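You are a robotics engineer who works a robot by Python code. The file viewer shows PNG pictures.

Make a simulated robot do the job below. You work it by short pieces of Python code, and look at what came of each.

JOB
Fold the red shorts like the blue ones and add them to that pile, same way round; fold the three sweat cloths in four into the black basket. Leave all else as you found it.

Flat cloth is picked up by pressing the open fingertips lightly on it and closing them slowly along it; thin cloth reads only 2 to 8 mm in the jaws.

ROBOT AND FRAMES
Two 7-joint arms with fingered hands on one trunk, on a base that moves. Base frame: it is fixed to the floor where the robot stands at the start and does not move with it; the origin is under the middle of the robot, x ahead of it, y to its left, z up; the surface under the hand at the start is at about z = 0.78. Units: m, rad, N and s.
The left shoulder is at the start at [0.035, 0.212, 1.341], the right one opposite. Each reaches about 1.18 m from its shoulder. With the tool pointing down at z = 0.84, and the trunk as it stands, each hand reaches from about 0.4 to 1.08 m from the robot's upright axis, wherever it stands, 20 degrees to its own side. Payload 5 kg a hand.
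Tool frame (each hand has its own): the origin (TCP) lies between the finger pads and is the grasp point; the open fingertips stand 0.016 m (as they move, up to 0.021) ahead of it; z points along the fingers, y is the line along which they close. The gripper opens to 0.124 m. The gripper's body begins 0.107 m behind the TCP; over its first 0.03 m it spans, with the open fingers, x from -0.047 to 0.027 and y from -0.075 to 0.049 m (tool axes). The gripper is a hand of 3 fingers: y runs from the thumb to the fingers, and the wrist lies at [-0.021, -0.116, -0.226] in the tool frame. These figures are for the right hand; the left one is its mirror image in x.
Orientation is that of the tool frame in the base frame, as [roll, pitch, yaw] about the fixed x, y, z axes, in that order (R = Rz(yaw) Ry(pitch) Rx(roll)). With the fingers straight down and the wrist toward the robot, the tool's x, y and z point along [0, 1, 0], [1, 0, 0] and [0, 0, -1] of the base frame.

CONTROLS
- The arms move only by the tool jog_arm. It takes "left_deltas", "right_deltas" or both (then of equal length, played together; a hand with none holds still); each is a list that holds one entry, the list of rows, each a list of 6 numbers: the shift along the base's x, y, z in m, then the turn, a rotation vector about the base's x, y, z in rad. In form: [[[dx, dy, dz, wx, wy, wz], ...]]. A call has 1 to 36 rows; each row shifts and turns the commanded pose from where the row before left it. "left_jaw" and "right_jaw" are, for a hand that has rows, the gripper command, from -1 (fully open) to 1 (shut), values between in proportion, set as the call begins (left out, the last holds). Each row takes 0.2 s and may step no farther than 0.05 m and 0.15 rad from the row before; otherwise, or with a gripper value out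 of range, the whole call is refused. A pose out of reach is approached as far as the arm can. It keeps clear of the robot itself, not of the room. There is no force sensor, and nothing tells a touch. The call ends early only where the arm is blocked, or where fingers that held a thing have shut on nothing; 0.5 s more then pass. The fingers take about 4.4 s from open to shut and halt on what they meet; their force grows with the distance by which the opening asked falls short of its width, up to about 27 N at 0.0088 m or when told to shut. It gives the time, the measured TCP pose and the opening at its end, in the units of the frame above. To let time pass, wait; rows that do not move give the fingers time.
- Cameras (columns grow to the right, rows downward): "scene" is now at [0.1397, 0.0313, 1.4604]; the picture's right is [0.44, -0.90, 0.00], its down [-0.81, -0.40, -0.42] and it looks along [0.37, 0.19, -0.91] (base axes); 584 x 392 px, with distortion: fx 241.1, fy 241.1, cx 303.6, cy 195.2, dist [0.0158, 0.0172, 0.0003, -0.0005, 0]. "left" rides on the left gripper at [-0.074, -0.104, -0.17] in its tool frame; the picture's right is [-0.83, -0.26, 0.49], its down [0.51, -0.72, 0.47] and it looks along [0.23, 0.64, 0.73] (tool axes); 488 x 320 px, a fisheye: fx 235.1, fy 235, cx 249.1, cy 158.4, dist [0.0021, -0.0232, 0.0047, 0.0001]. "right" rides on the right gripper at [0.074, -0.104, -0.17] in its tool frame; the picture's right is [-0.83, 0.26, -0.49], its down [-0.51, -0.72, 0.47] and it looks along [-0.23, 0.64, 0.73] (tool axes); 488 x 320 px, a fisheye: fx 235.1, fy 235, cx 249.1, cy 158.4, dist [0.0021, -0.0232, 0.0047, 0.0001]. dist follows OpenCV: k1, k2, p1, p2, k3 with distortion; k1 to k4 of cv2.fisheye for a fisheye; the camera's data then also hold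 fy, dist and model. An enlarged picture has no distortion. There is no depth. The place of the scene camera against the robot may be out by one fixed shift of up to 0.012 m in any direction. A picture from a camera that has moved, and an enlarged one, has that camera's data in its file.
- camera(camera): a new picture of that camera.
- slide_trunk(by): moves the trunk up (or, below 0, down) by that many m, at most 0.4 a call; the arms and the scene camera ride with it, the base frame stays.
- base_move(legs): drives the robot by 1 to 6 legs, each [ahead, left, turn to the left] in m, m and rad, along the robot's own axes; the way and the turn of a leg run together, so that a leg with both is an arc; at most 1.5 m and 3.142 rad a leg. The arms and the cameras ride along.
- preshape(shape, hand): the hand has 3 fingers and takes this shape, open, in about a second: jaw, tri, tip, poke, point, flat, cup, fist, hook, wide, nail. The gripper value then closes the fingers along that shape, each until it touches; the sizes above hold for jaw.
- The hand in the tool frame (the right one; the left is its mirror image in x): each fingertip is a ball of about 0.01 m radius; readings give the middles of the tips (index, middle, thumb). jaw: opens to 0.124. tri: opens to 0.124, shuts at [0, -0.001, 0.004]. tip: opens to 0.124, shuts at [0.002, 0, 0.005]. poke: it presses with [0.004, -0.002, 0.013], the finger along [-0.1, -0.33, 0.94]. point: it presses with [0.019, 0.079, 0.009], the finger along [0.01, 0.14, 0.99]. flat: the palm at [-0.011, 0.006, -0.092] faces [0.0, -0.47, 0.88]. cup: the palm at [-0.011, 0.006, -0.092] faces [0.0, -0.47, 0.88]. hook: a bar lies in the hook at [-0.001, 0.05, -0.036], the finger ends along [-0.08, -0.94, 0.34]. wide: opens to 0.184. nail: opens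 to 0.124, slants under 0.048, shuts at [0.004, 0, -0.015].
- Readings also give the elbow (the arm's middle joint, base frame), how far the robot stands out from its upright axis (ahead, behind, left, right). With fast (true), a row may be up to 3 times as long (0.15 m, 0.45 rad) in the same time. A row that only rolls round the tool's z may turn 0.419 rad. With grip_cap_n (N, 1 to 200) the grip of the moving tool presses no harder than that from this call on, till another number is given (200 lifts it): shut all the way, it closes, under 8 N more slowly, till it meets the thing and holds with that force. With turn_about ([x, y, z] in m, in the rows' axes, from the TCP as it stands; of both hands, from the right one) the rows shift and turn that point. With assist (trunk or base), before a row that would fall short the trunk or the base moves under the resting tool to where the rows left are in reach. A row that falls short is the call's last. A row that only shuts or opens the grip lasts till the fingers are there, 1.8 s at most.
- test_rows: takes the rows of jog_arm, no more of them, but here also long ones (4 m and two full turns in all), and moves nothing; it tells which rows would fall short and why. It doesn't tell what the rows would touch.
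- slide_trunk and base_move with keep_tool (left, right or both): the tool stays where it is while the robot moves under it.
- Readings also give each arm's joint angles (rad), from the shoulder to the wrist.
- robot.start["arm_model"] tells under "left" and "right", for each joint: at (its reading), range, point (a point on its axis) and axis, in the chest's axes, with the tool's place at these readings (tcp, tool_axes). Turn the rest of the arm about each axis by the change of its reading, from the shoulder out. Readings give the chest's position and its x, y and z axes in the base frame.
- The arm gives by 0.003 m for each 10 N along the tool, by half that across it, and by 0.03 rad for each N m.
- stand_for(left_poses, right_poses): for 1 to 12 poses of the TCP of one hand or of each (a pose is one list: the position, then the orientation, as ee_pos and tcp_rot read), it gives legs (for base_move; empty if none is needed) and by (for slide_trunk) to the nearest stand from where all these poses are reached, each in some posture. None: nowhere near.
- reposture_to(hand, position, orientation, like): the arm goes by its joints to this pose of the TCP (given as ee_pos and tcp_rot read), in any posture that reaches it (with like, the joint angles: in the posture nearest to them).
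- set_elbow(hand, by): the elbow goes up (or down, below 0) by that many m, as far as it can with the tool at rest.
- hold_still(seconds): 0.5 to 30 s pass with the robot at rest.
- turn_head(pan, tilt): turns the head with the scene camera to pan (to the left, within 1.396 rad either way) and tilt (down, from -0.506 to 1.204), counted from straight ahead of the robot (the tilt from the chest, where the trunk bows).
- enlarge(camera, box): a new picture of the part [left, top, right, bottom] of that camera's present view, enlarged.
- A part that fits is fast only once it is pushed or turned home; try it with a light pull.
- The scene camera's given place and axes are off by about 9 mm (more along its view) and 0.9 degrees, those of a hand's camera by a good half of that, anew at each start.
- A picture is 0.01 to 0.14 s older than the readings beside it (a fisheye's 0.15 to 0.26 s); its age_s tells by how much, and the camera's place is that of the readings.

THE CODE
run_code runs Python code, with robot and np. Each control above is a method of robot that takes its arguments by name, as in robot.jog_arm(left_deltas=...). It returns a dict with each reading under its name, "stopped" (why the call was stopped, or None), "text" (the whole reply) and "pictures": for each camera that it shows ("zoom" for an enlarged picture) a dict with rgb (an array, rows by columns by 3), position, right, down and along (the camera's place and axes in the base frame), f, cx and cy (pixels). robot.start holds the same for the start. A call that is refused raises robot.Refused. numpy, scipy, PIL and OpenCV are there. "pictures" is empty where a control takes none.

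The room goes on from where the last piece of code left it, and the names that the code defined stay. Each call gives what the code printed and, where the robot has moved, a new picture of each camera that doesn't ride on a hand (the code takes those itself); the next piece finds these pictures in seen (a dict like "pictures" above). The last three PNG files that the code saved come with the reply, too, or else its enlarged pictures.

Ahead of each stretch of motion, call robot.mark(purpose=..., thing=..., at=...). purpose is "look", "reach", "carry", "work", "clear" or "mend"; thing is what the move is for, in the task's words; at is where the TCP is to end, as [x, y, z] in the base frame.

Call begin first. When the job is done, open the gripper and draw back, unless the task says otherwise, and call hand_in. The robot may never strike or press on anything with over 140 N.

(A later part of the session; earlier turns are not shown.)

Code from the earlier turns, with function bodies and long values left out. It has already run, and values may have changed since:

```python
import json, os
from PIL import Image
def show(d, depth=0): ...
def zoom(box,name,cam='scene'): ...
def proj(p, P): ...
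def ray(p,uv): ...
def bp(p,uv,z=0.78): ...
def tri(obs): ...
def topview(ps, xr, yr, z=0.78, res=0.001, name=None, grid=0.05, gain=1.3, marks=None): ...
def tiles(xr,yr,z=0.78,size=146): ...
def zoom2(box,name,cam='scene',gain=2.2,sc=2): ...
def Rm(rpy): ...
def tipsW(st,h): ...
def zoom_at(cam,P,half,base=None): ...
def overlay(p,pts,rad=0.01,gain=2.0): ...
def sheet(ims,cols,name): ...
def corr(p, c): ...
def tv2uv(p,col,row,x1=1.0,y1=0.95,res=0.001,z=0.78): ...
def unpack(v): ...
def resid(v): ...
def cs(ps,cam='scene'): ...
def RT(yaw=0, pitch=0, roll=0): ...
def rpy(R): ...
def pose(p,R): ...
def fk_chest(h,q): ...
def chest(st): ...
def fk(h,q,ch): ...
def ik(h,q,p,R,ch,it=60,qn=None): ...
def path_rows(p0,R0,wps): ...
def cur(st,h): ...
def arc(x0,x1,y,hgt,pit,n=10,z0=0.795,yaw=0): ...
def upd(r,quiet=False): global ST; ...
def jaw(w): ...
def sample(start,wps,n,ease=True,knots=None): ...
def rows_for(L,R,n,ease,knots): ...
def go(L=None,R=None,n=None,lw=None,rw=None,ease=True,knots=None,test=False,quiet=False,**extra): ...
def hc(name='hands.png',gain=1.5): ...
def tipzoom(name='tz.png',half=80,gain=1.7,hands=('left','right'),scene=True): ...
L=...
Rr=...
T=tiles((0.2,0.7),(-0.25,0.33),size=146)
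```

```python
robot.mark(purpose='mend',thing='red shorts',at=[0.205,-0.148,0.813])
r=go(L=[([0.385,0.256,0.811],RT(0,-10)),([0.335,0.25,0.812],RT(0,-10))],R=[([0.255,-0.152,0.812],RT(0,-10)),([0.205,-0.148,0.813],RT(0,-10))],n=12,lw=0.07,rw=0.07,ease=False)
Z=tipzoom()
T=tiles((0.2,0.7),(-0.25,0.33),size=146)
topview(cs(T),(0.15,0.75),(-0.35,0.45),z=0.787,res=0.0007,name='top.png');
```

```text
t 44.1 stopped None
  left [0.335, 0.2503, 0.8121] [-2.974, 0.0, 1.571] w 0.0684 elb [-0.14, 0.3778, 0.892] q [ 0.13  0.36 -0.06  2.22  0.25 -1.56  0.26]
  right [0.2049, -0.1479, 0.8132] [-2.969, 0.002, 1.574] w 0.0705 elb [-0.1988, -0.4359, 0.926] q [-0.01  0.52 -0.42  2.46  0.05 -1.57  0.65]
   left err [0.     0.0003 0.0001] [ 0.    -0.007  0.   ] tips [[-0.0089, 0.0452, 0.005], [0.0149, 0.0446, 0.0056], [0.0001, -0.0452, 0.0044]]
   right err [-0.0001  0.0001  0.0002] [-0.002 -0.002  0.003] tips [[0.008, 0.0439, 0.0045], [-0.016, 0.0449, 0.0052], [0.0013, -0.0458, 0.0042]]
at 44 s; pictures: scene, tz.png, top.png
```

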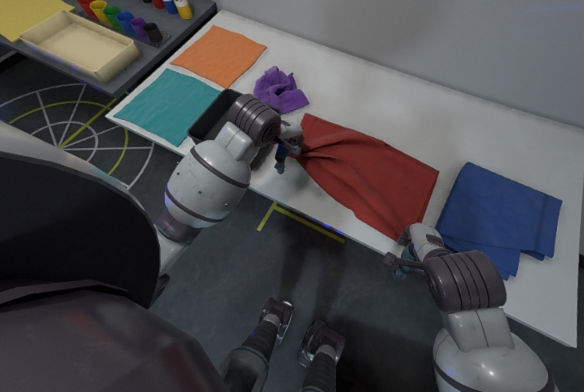

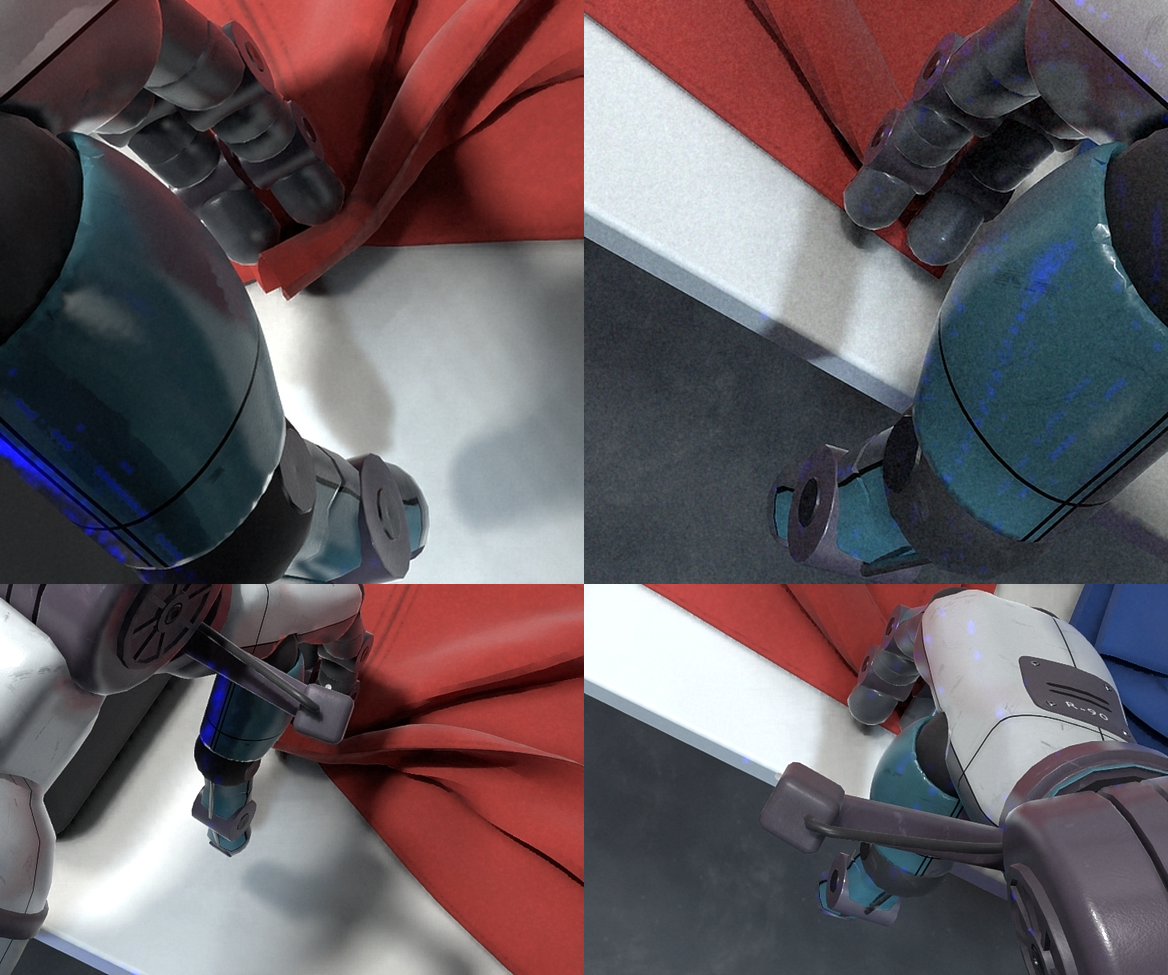

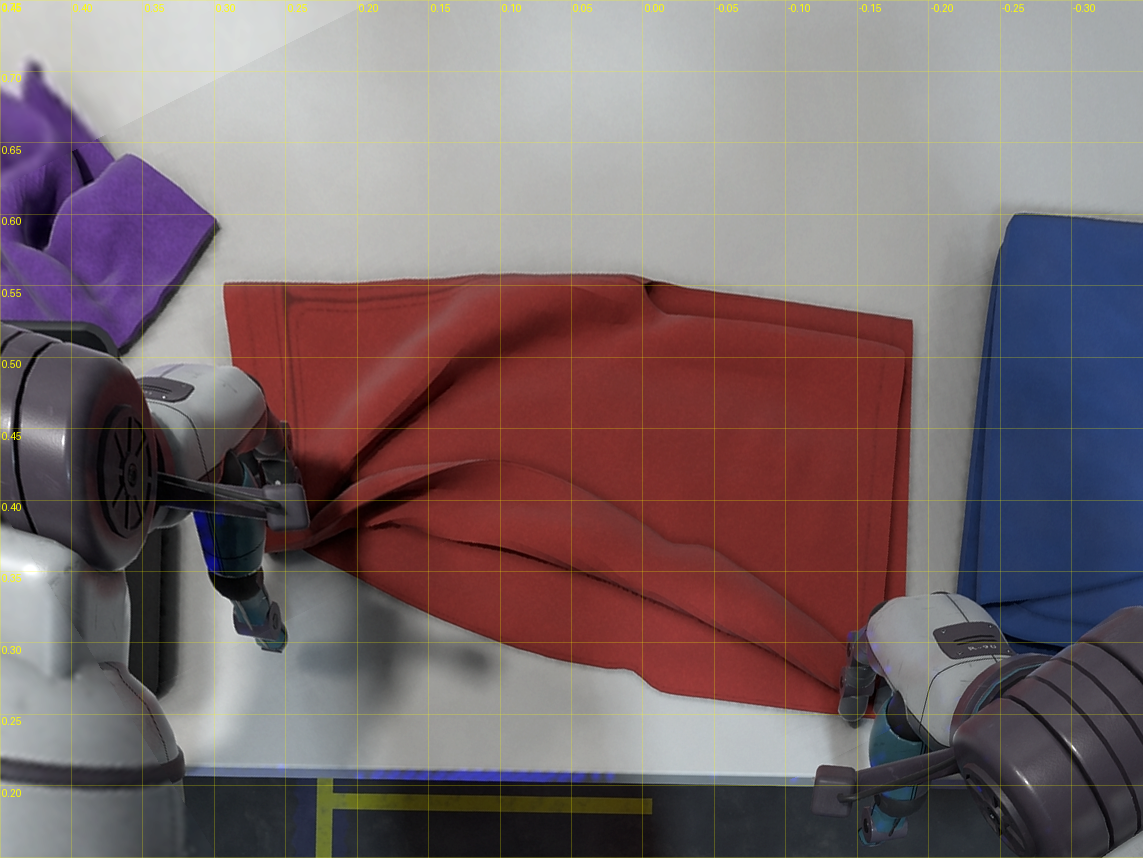

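```python
H=hc('hands.png',gain=1.8)
pa=zoom2([290,125,387,190],'z1.png',gain=2.0)
pb=zoom2([335,175,432,240],'z2.png',gain=2.0)
```

```text
at 44 s; pictures: hands.png, z1.png, z2.png
```

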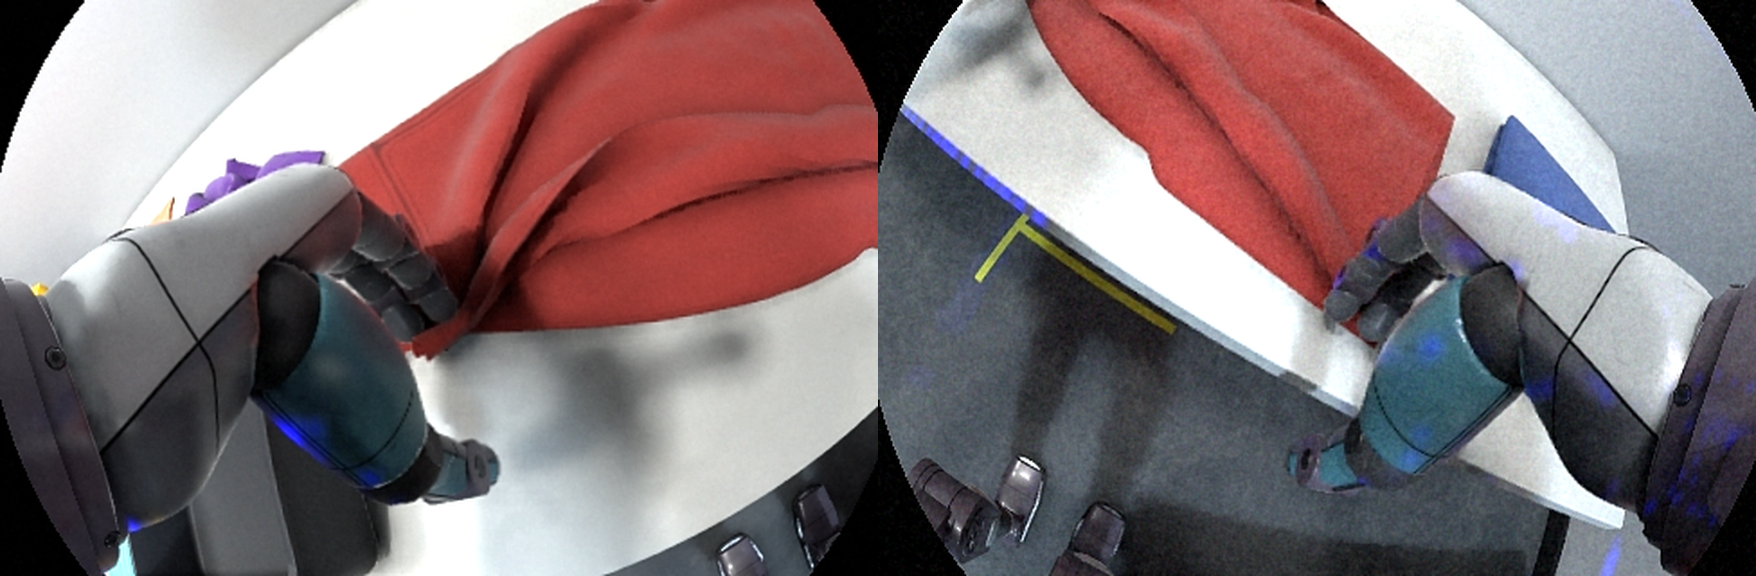

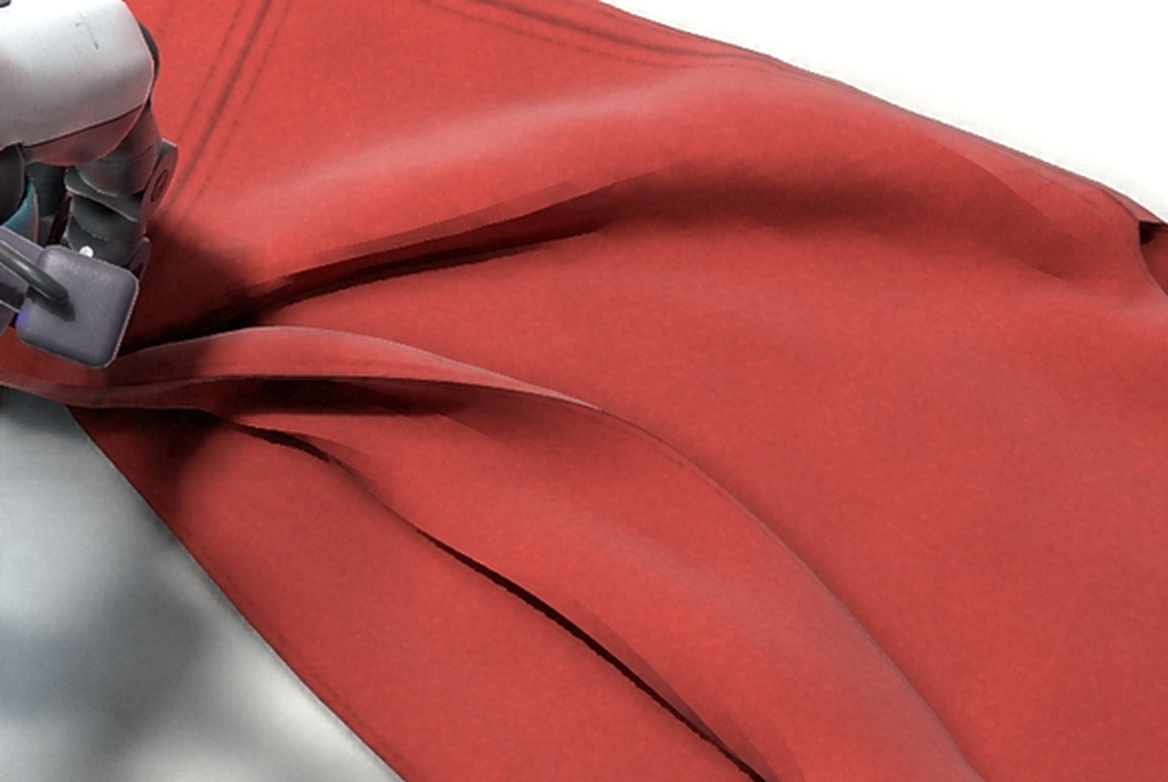

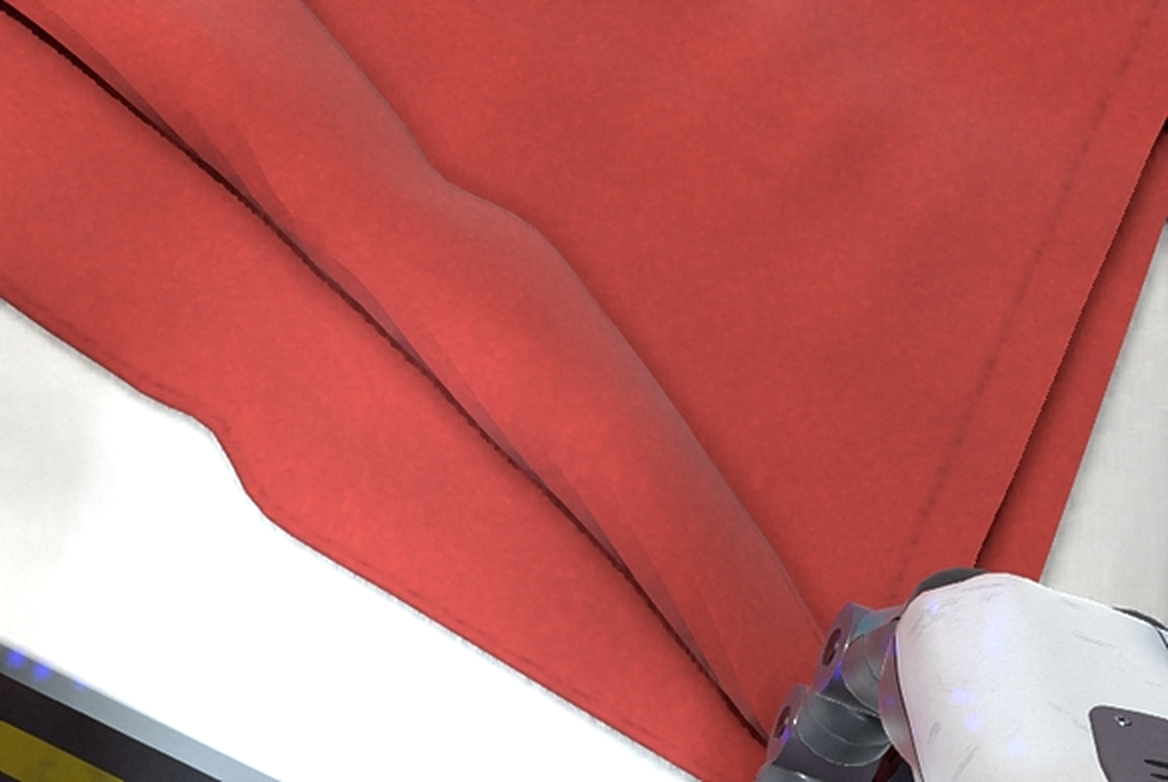

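```python
robot.mark(purpose='mend',thing='red shorts',at=[0.372,0.252,0.806])
r=go(L=[([0.372,0.252,0.806],RT(0,-10))],R=[([0.205,-0.149,0.835],RT(0,-6)),([0.262,-0.158,0.848],RT(0,0))],n=13,lw=0,rw=0.07,ease=False)
Z=tipzoom()
T=tiles((0.2,0.7),(-0.25,0.33),size=146)
topview(cs(T),(0.15,0.75),(-0.35,0.45),z=0.787,res=0.0007,name='top.png');
```

```text
t 47.2 stopped None
  left [0.372, 0.2533, 0.8047] [-2.969, 0.0, 1.57] w 0.0 elb [-0.1061, 0.375, 0.89] q [ 0.2   0.35 -0.08  2.13  0.26 -1.55  0.25]
  right [0.262, -0.1576, 0.8439] [-3.127, -0.002, 1.565] w 0.0705 elb [-0.1751, -0.4427, 0.926] q [ 0.04  0.53 -0.4   2.46  0.01 -1.48  0.66]
   left err [ 0.      0.0013 -0.0013] [-0.    -0.002 -0.001] tips [[-0.0085, 0.0025, 0.0059], [0.0148, 0.0038, 0.0049], [0.0006, -0.0092, 0.004]]
   right err [-0.      0.0004 -0.0041] [ 0.002  0.015 -0.006] tips [[0.008, 0.0439, 0.0045], [-0.016, 0.0449, 0.0052], [0.0013, -0.0458, 0.0042]]
at 47 s; pictures: scene, tz.png, top.png
```

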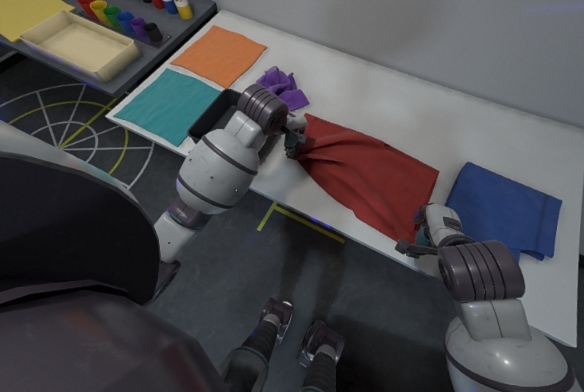

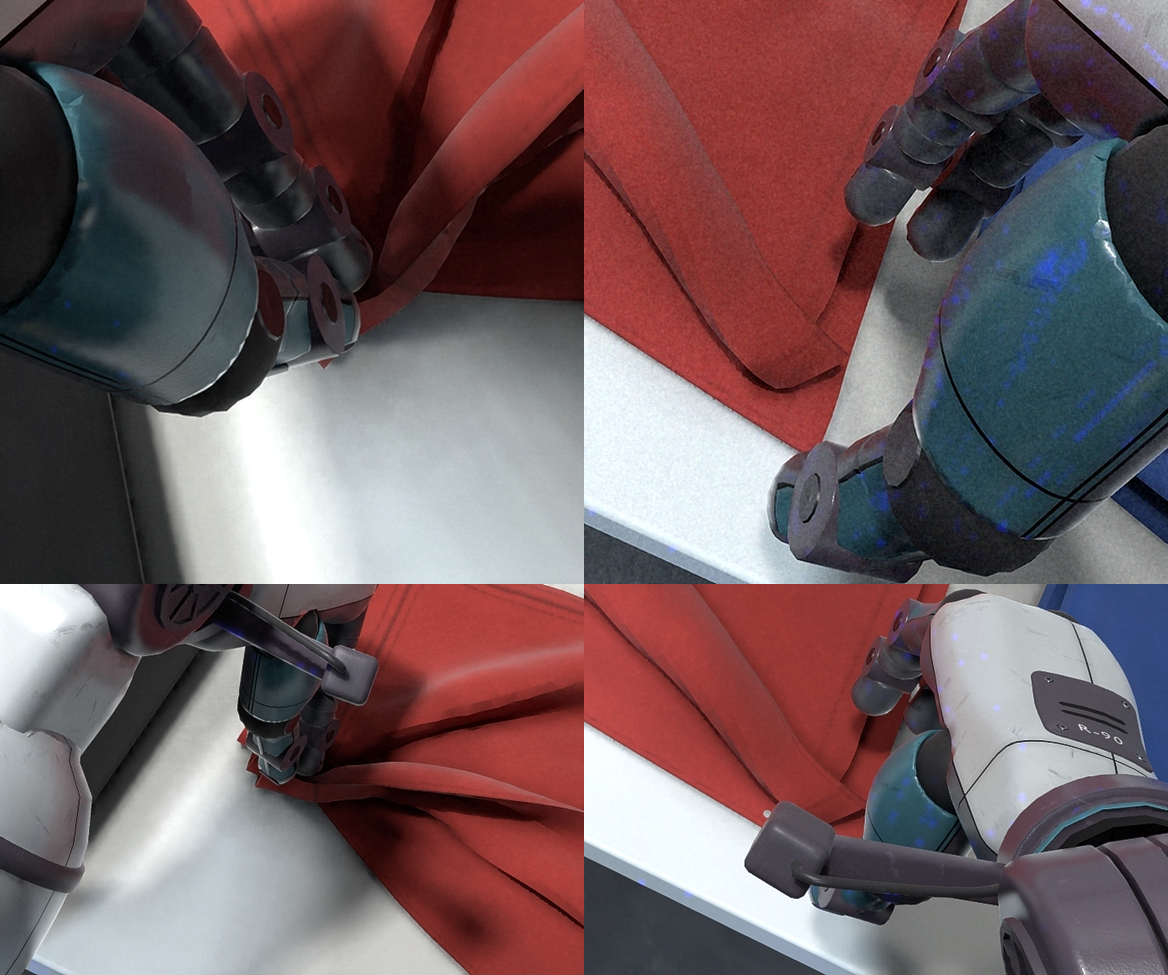

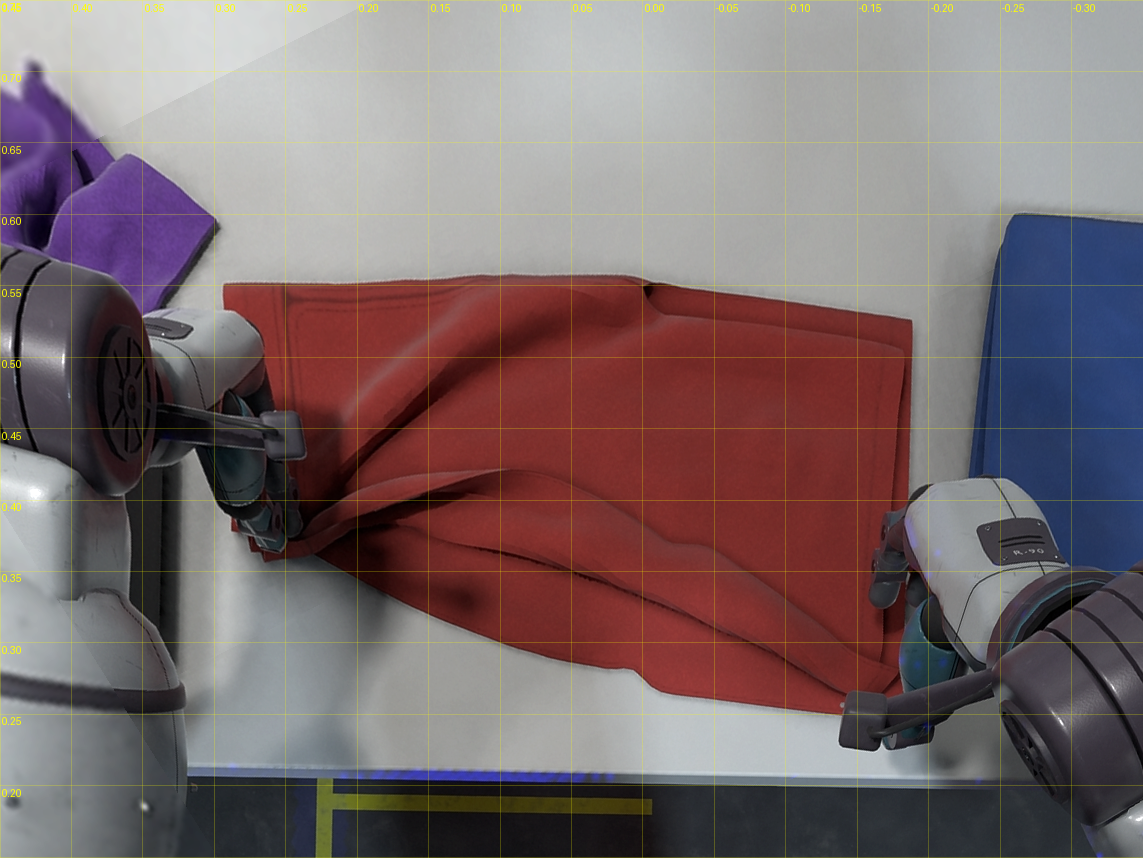

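```python
r=go(L=[([0.382,0.256,0.835],RT(0,-5))],n=4)
Z=tipzoom(hands=('left',),half=70)
```

```text
t 48.5 stopped None
  left [0.3818, 0.2569, 0.8344] [-3.058, -0.002, 1.571] w 0.0 elb [-0.108, 0.3781, 0.8919] q [ 0.2   0.36 -0.06  2.18  0.25 -1.51  0.25]
  right [0.2623, -0.1576, 0.8449] [-3.129, -0.002, 1.567] w 0.0705 elb [-0.1751, -0.4427, 0.926] q [ 0.04  0.53 -0.4   2.46  0.01 -1.48  0.66]
   left err [-0.0002  0.0009 -0.0006] [ 0.002 -0.004  0.   ] tips [[-0.0084, 0.0017, 0.0054], [0.0148, 0.0038, 0.0049], [0.0004, -0.0069, 0.0047]]
at 49 s; pictures: scene, tz.png
```

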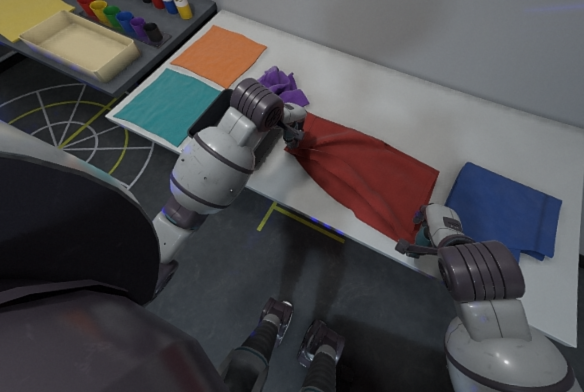

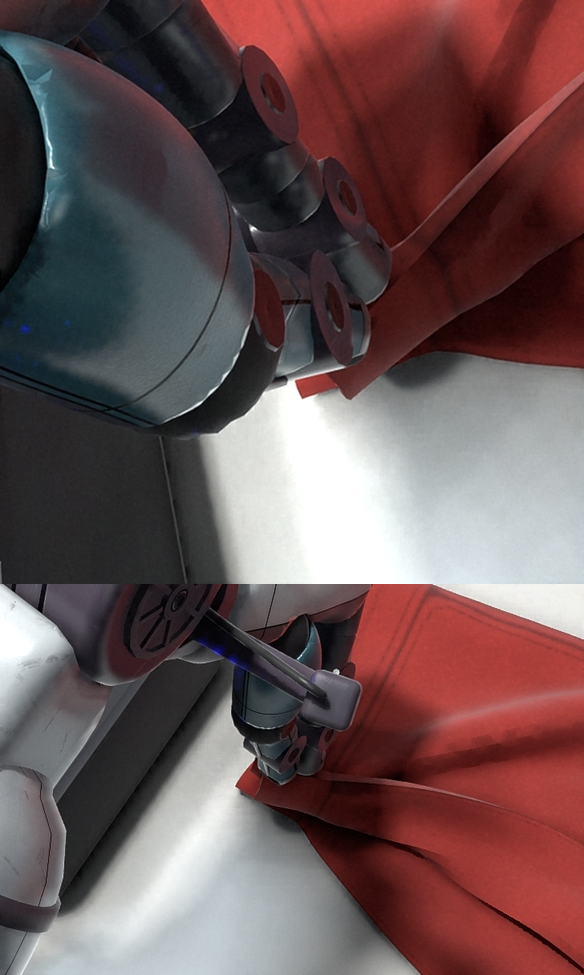

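```python
pr=cs(zoom_at('right',np.array([0.30,-0.14,0.79]),60),'right')
ps=cs(zoom_at('scene',np.array([0.30,-0.12,0.79]),49))
topview(pr,(0.22,0.42),(-0.22,-0.02),z=0.79,res=0.0003,name='a.png',grid=0.02,gain=2.2)
topview(ps,(0.22,0.42),(-0.22,-0.02),z=0.79,res=0.0003,name='b.png',grid=0.02,gain=2.2)
sheet([Image.open('a.png'),Image.open('b.png')],2,'a.png'); os.remove('b.png')
print(pr['position'],ps['position'])
Image.fromarray(np.clip(pr['rgb']*2.2,0,255).astype(np.uint8)).resize((976,976),Image.LANCZOS).save('c.png')
```

```text
[ 0.1629 -0.0814  1.016 ] [-0.0011  0.03    1.4534]
at 49 s; pictures: a.png, c.png
```

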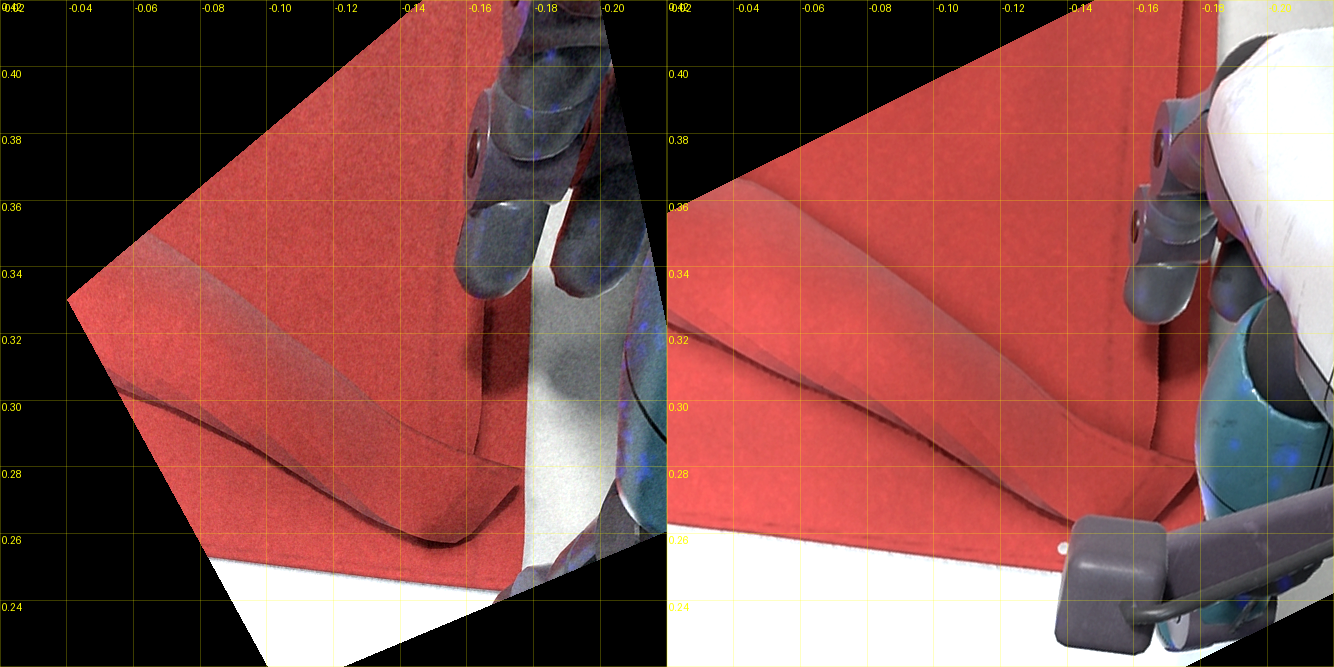

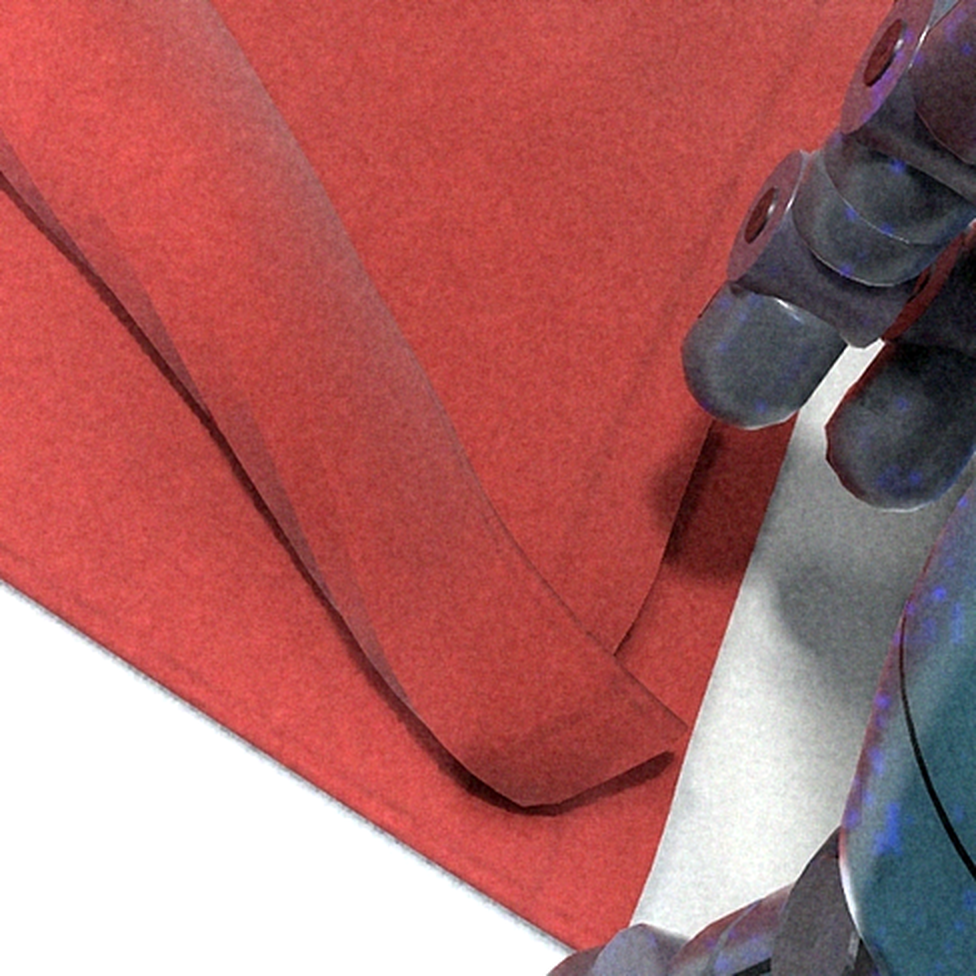

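```python
robot.mark(purpose='mend',thing='red shorts',at=[0.279,-0.135,0.80])
r=go(R=[([0.277,-0.138,0.825],RT(-16,0)),([0.279,-0.135,0.8005],RT(-20,0))],n=8,rw=0.04)
Z=tipzoom('a.png',hands=('right',),half=70)
r=go(R=[([0.279,-0.135,0.8005],RT(-20,0))],n=8,rw=0)
Z=tipzoom('b.png',hands=('right',),half=70)
sheet([Image.open('a.png'),Image.open('b.png')],2,'a.png'); os.remove('b.png')
```

```text
t 50.7 stopped None
  left [0.3817, 0.257, 0.834] [-3.058, 0.0, 1.571] w 0.0 elb [-0.1091, 0.3781, 0.892] q [ 0.2   0.36 -0.06  2.18  0.25 -1.51  0.25]
  right [0.2795, -0.1342, 0.7985] [-3.133, 0.0, 1.225] w 0.039 elb [-0.1839, -0.3512, 0.888] q [ 0.04  0.33 -0.46  2.33 -0.31 -1.56  0.85]
   right err [ 0.0005  0.0008 -0.002 ] [0.003 0.008 0.003] tips [[0.0081, 0.0285, 0.0052], [-0.0158, 0.03, 0.0046], [-0.0002, -0.0304, 0.0035]]
t 54.2 stopped None
  left [0.3817, 0.257, 0.8339] [-3.058, -0.002, 1.571] w 0.0 elb [-0.1091, 0.3781, 0.892] q [ 0.2   0.36 -0.06  2.18  0.25 -1.51  0.25]
  right [0.2795, -0.1344, 0.7984] [-3.133, 0.0, 1.225] w 0.0 elb [-0.1839, -0.3512, 0.888] q [ 0.04  0.33 -0.46  2.33 -0.31 -1.56  0.85]
   right err [ 0.0005  0.0006 -0.0021] [0.003 0.008 0.003] tips [[0.0131, 0.007, 0.0053], [-0.0158, 0.0048, 0.0048], [0.001, -0.0088, 0.0033]]
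at 54 s; pictures: scene, a.png
```

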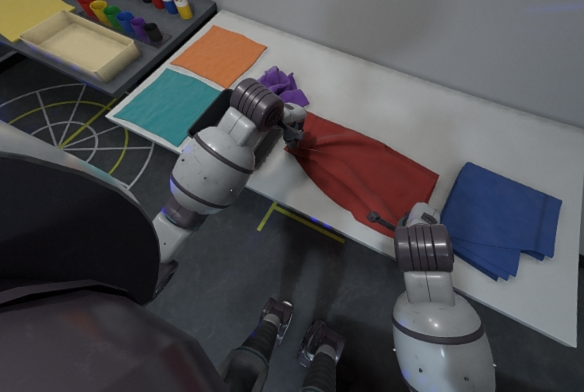

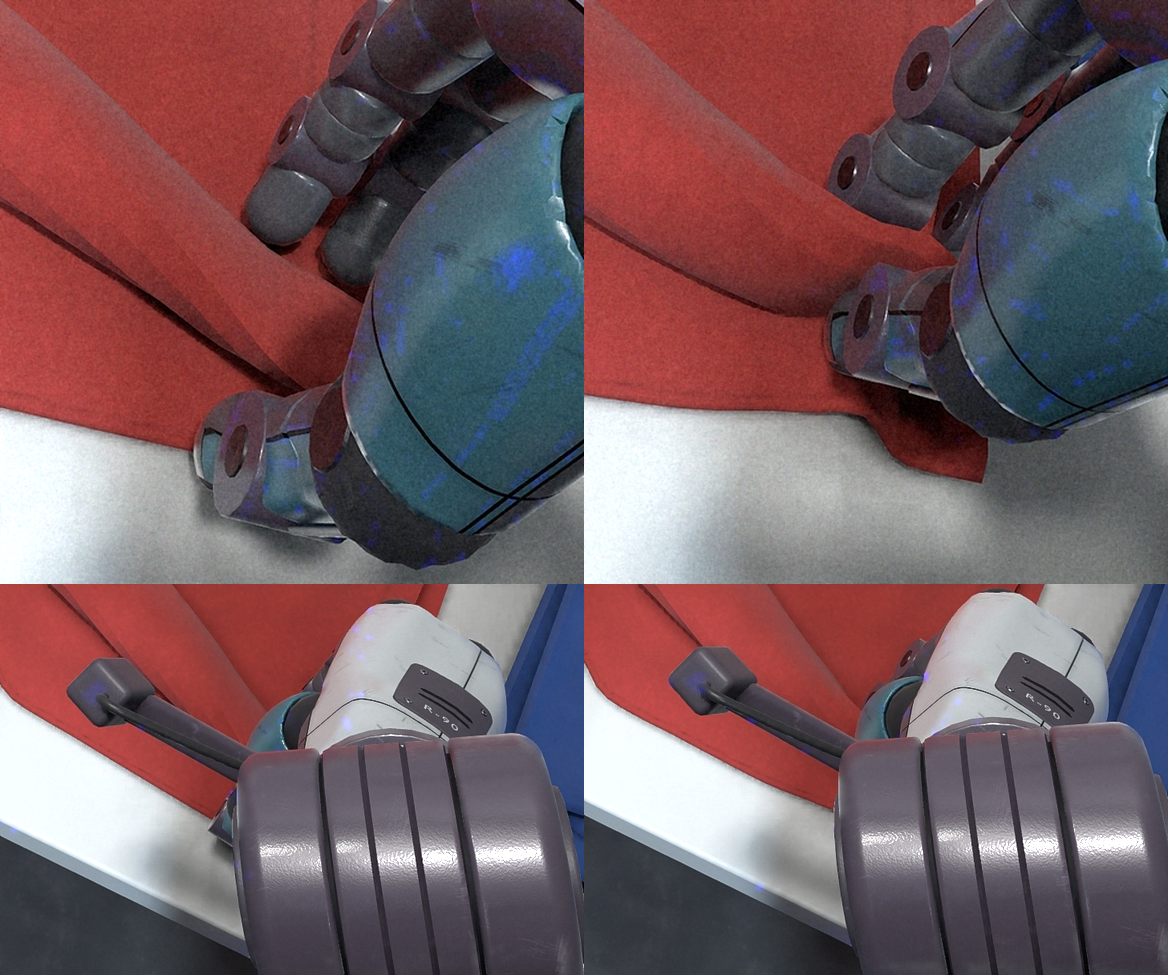

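```python
r=go(L=[([0.392,0.258,0.852],RT(0,-2))],R=[([0.283,-0.136,0.82],RT(-18,0)),([0.295,-0.138,0.848],RT(-14,0))],n=5)
Z=tipzoom()
T=tiles((0.2,0.7),(-0.25,0.33),size=195)
topview(cs(T),(0.15,0.75),(-0.35,0.45),z=0.787,res=0.0007,name='top.png');
```

```text
t 55.7 stopped None
  left [0.3917, 0.2596, 0.8507] [-3.101, -0.004, 1.569] w 0.0 elb [-0.1029, 0.3809, 0.8928] q [ 0.21  0.36 -0.05  2.2   0.25 -1.5   0.25]
  right [0.2951, -0.1383, 0.8452] [-3.131, -0.005, 1.328] w 0.0 elb [-0.149, -0.367, 0.8889] q [ 0.12  0.36 -0.43  2.39 -0.18 -1.63  0.75]
   left err [-0.0003  0.0016 -0.0013] [ 0.004  0.006 -0.002] tips [[-0.0084, 0.0017, 0.0054], [0.0148, 0.0038, 0.0049], [0.0004, -0.0069, 0.0047]]
   right err [ 0.0001 -0.0003 -0.0028] [0.007 0.009 0.002] tips [[0.0138, 0.0066, 0.0047], [-0.0158, 0.0048, 0.0048], [0.001, -0.0088, 0.0033]]
at 56 s; pictures: scene, tz.png, top.png
```

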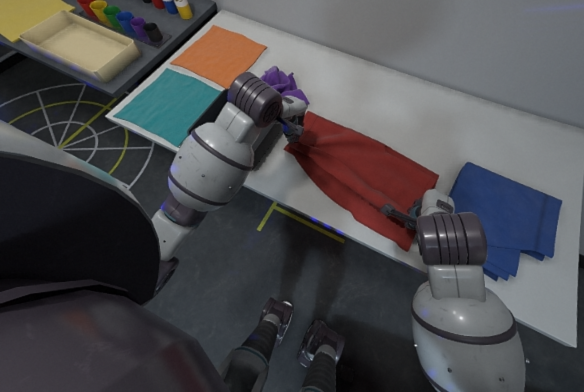

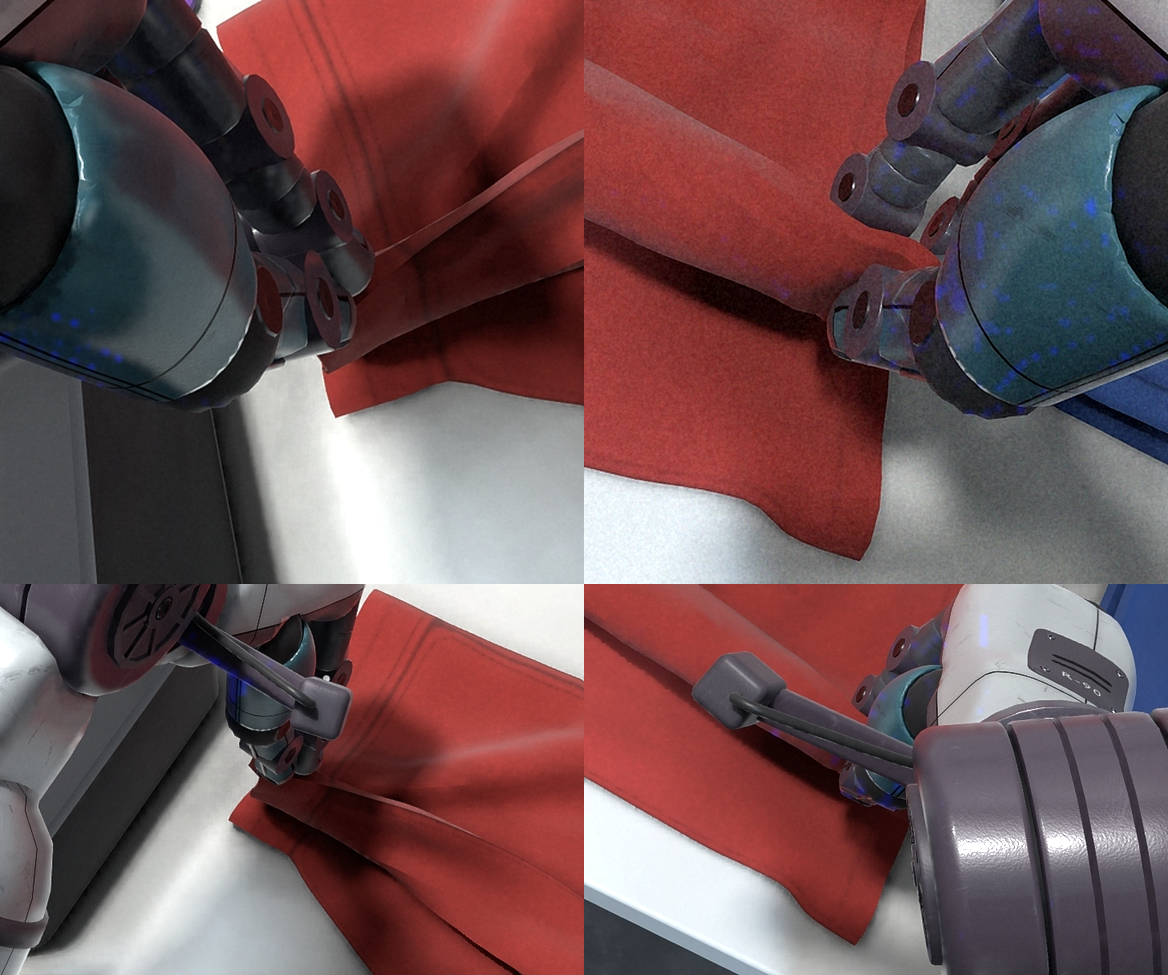

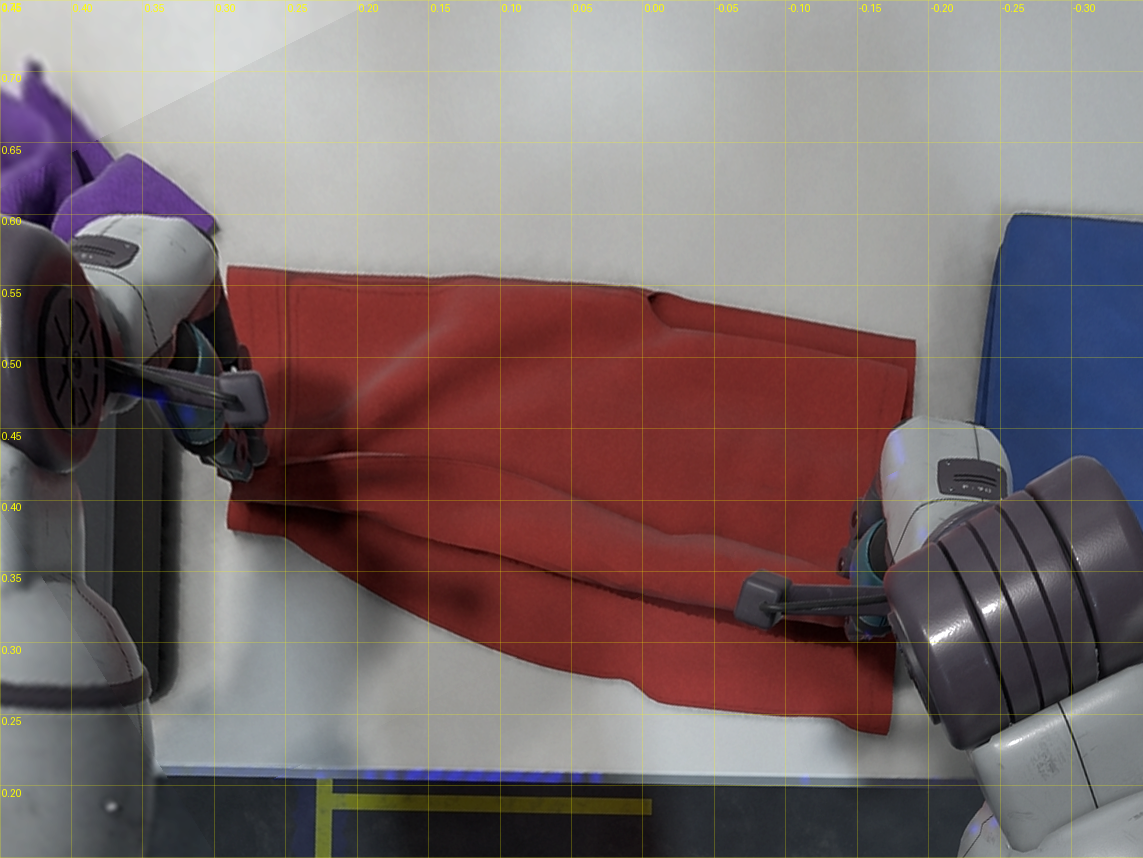

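```python
robot.mark(purpose='mend',thing='red shorts',at=[0.268,-0.134,0.816])
L=[([0.44,0.263,0.905],RT(0,0)),([0.495,0.265,0.948],RT(0,0)),([0.556,0.266,0.966],RT(0,0))]
Rr=[([0.365,-0.139,0.965],RT(-8,0)),([0.445,-0.140,1.045],RT(-3,0)),([0.535,-0.141,1.072],RT(0,0))]
r=go(L=L,R=Rr,n=13,knots=[0,0.38,0.72,1],quiet=True)
Z=tipzoom('a.png',half=110)
L=[([0.535,0.266,0.95],RT(0,3)),([0.485,0.267,0.912],RT(0,14)),([0.438,0.268,0.865],RT(0,26)),([0.408,0.268,0.828],RT(0,34)),([0.398,0.268,0.816],RT(0,35))]
Rr=[([0.51,-0.140,1.048],RT(0,3)),([0.425,-0.138,0.98],RT(-2,14)),([0.34,-0.136,0.897],RT(-4,26)),([0.283,-0.134,0.834],RT(-5,34)),([0.268,-0.134,0.817],RT(-5,35))]
go(L=L,R=Rr,n=18,knots=[0,0.1,0.38,0.68,0.92,1],test=True)
```

```text
TEST 0.03 0.052 every row is in reach
left fingertips at the last pose, as now bent (base frame): [[0.402, 0.26, 0.812], [0.404, 0.284, 0.813], [0.394, 0.27, 0.808]]
right fingertips at the last pose, as now bent (base frame): [[0.278, -0.12, 0.814], [0.274, -0.15, 0.813], [0.263, -0.132, 0.806]]
at 60 s; pictures: scene, a.png
```

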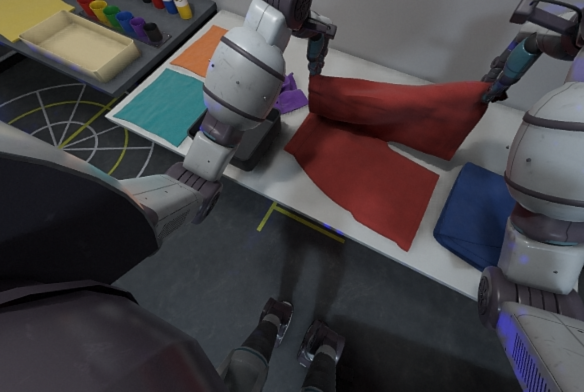

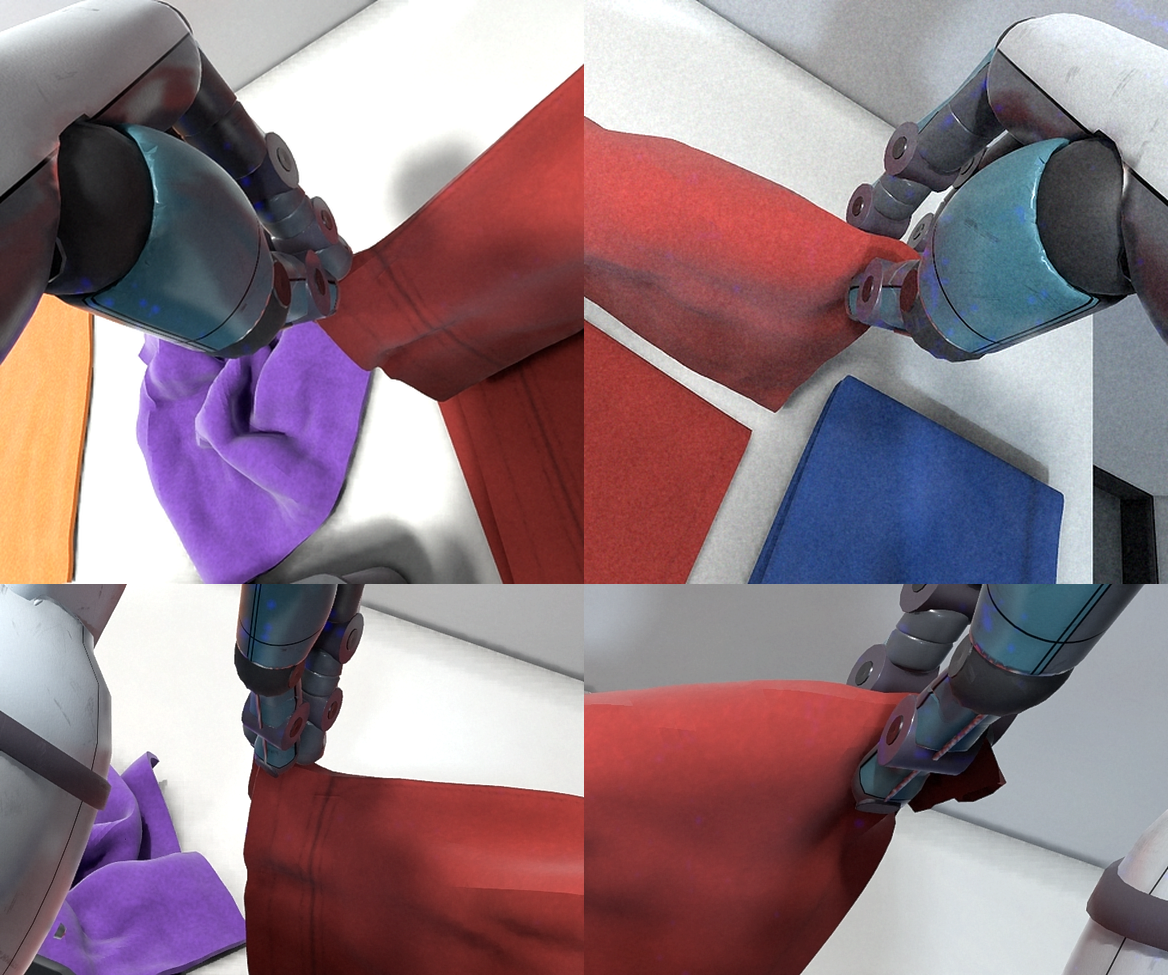

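```python
r=go(L=L,R=Rr,n=18,knots=[0,0.1,0.38,0.68,0.92,1])
Z=tipzoom(half=100)
T=tiles((0.2,0.7),(-0.25,0.33),size=146)
topview(cs(T),(0.15,0.75),(-0.35,0.45),z=0.787,res=0.0007,name='top.png');
```

```text
t 64.2 stopped None
  left [0.3973, 0.2694, 0.8153] [2.531, 0.003, 1.571] w 0.0 elb [-0.2671, 0.324, 0.9012] q [-0.14  0.24  0.04  2.14  0.04 -0.48  0.2 ]
  right [0.2683, -0.1335, 0.8141] [2.541, 0.0, 1.489] w 0.0 elb [-0.3422, -0.3529, 0.944] q [-0.33  0.33 -0.4   2.3  -0.94 -0.7   1.05]
   left err [-0.0007  0.0014 -0.0007] [-0.003  0.     0.   ] tips [[-0.0084, 0.0017, 0.0054], [0.0148, 0.0038, 0.0049], [0.0004, -0.0069, 0.0047]]
   right err [ 0.0003  0.0005 -0.0029] [0.001 0.01  0.005] tips [[0.0138, 0.0066, 0.0047], [-0.0158, 0.0048, 0.0048], [0.001, -0.0088, 0.0033]]
at 65 s; pictures: scene, tz.png, top.png
```

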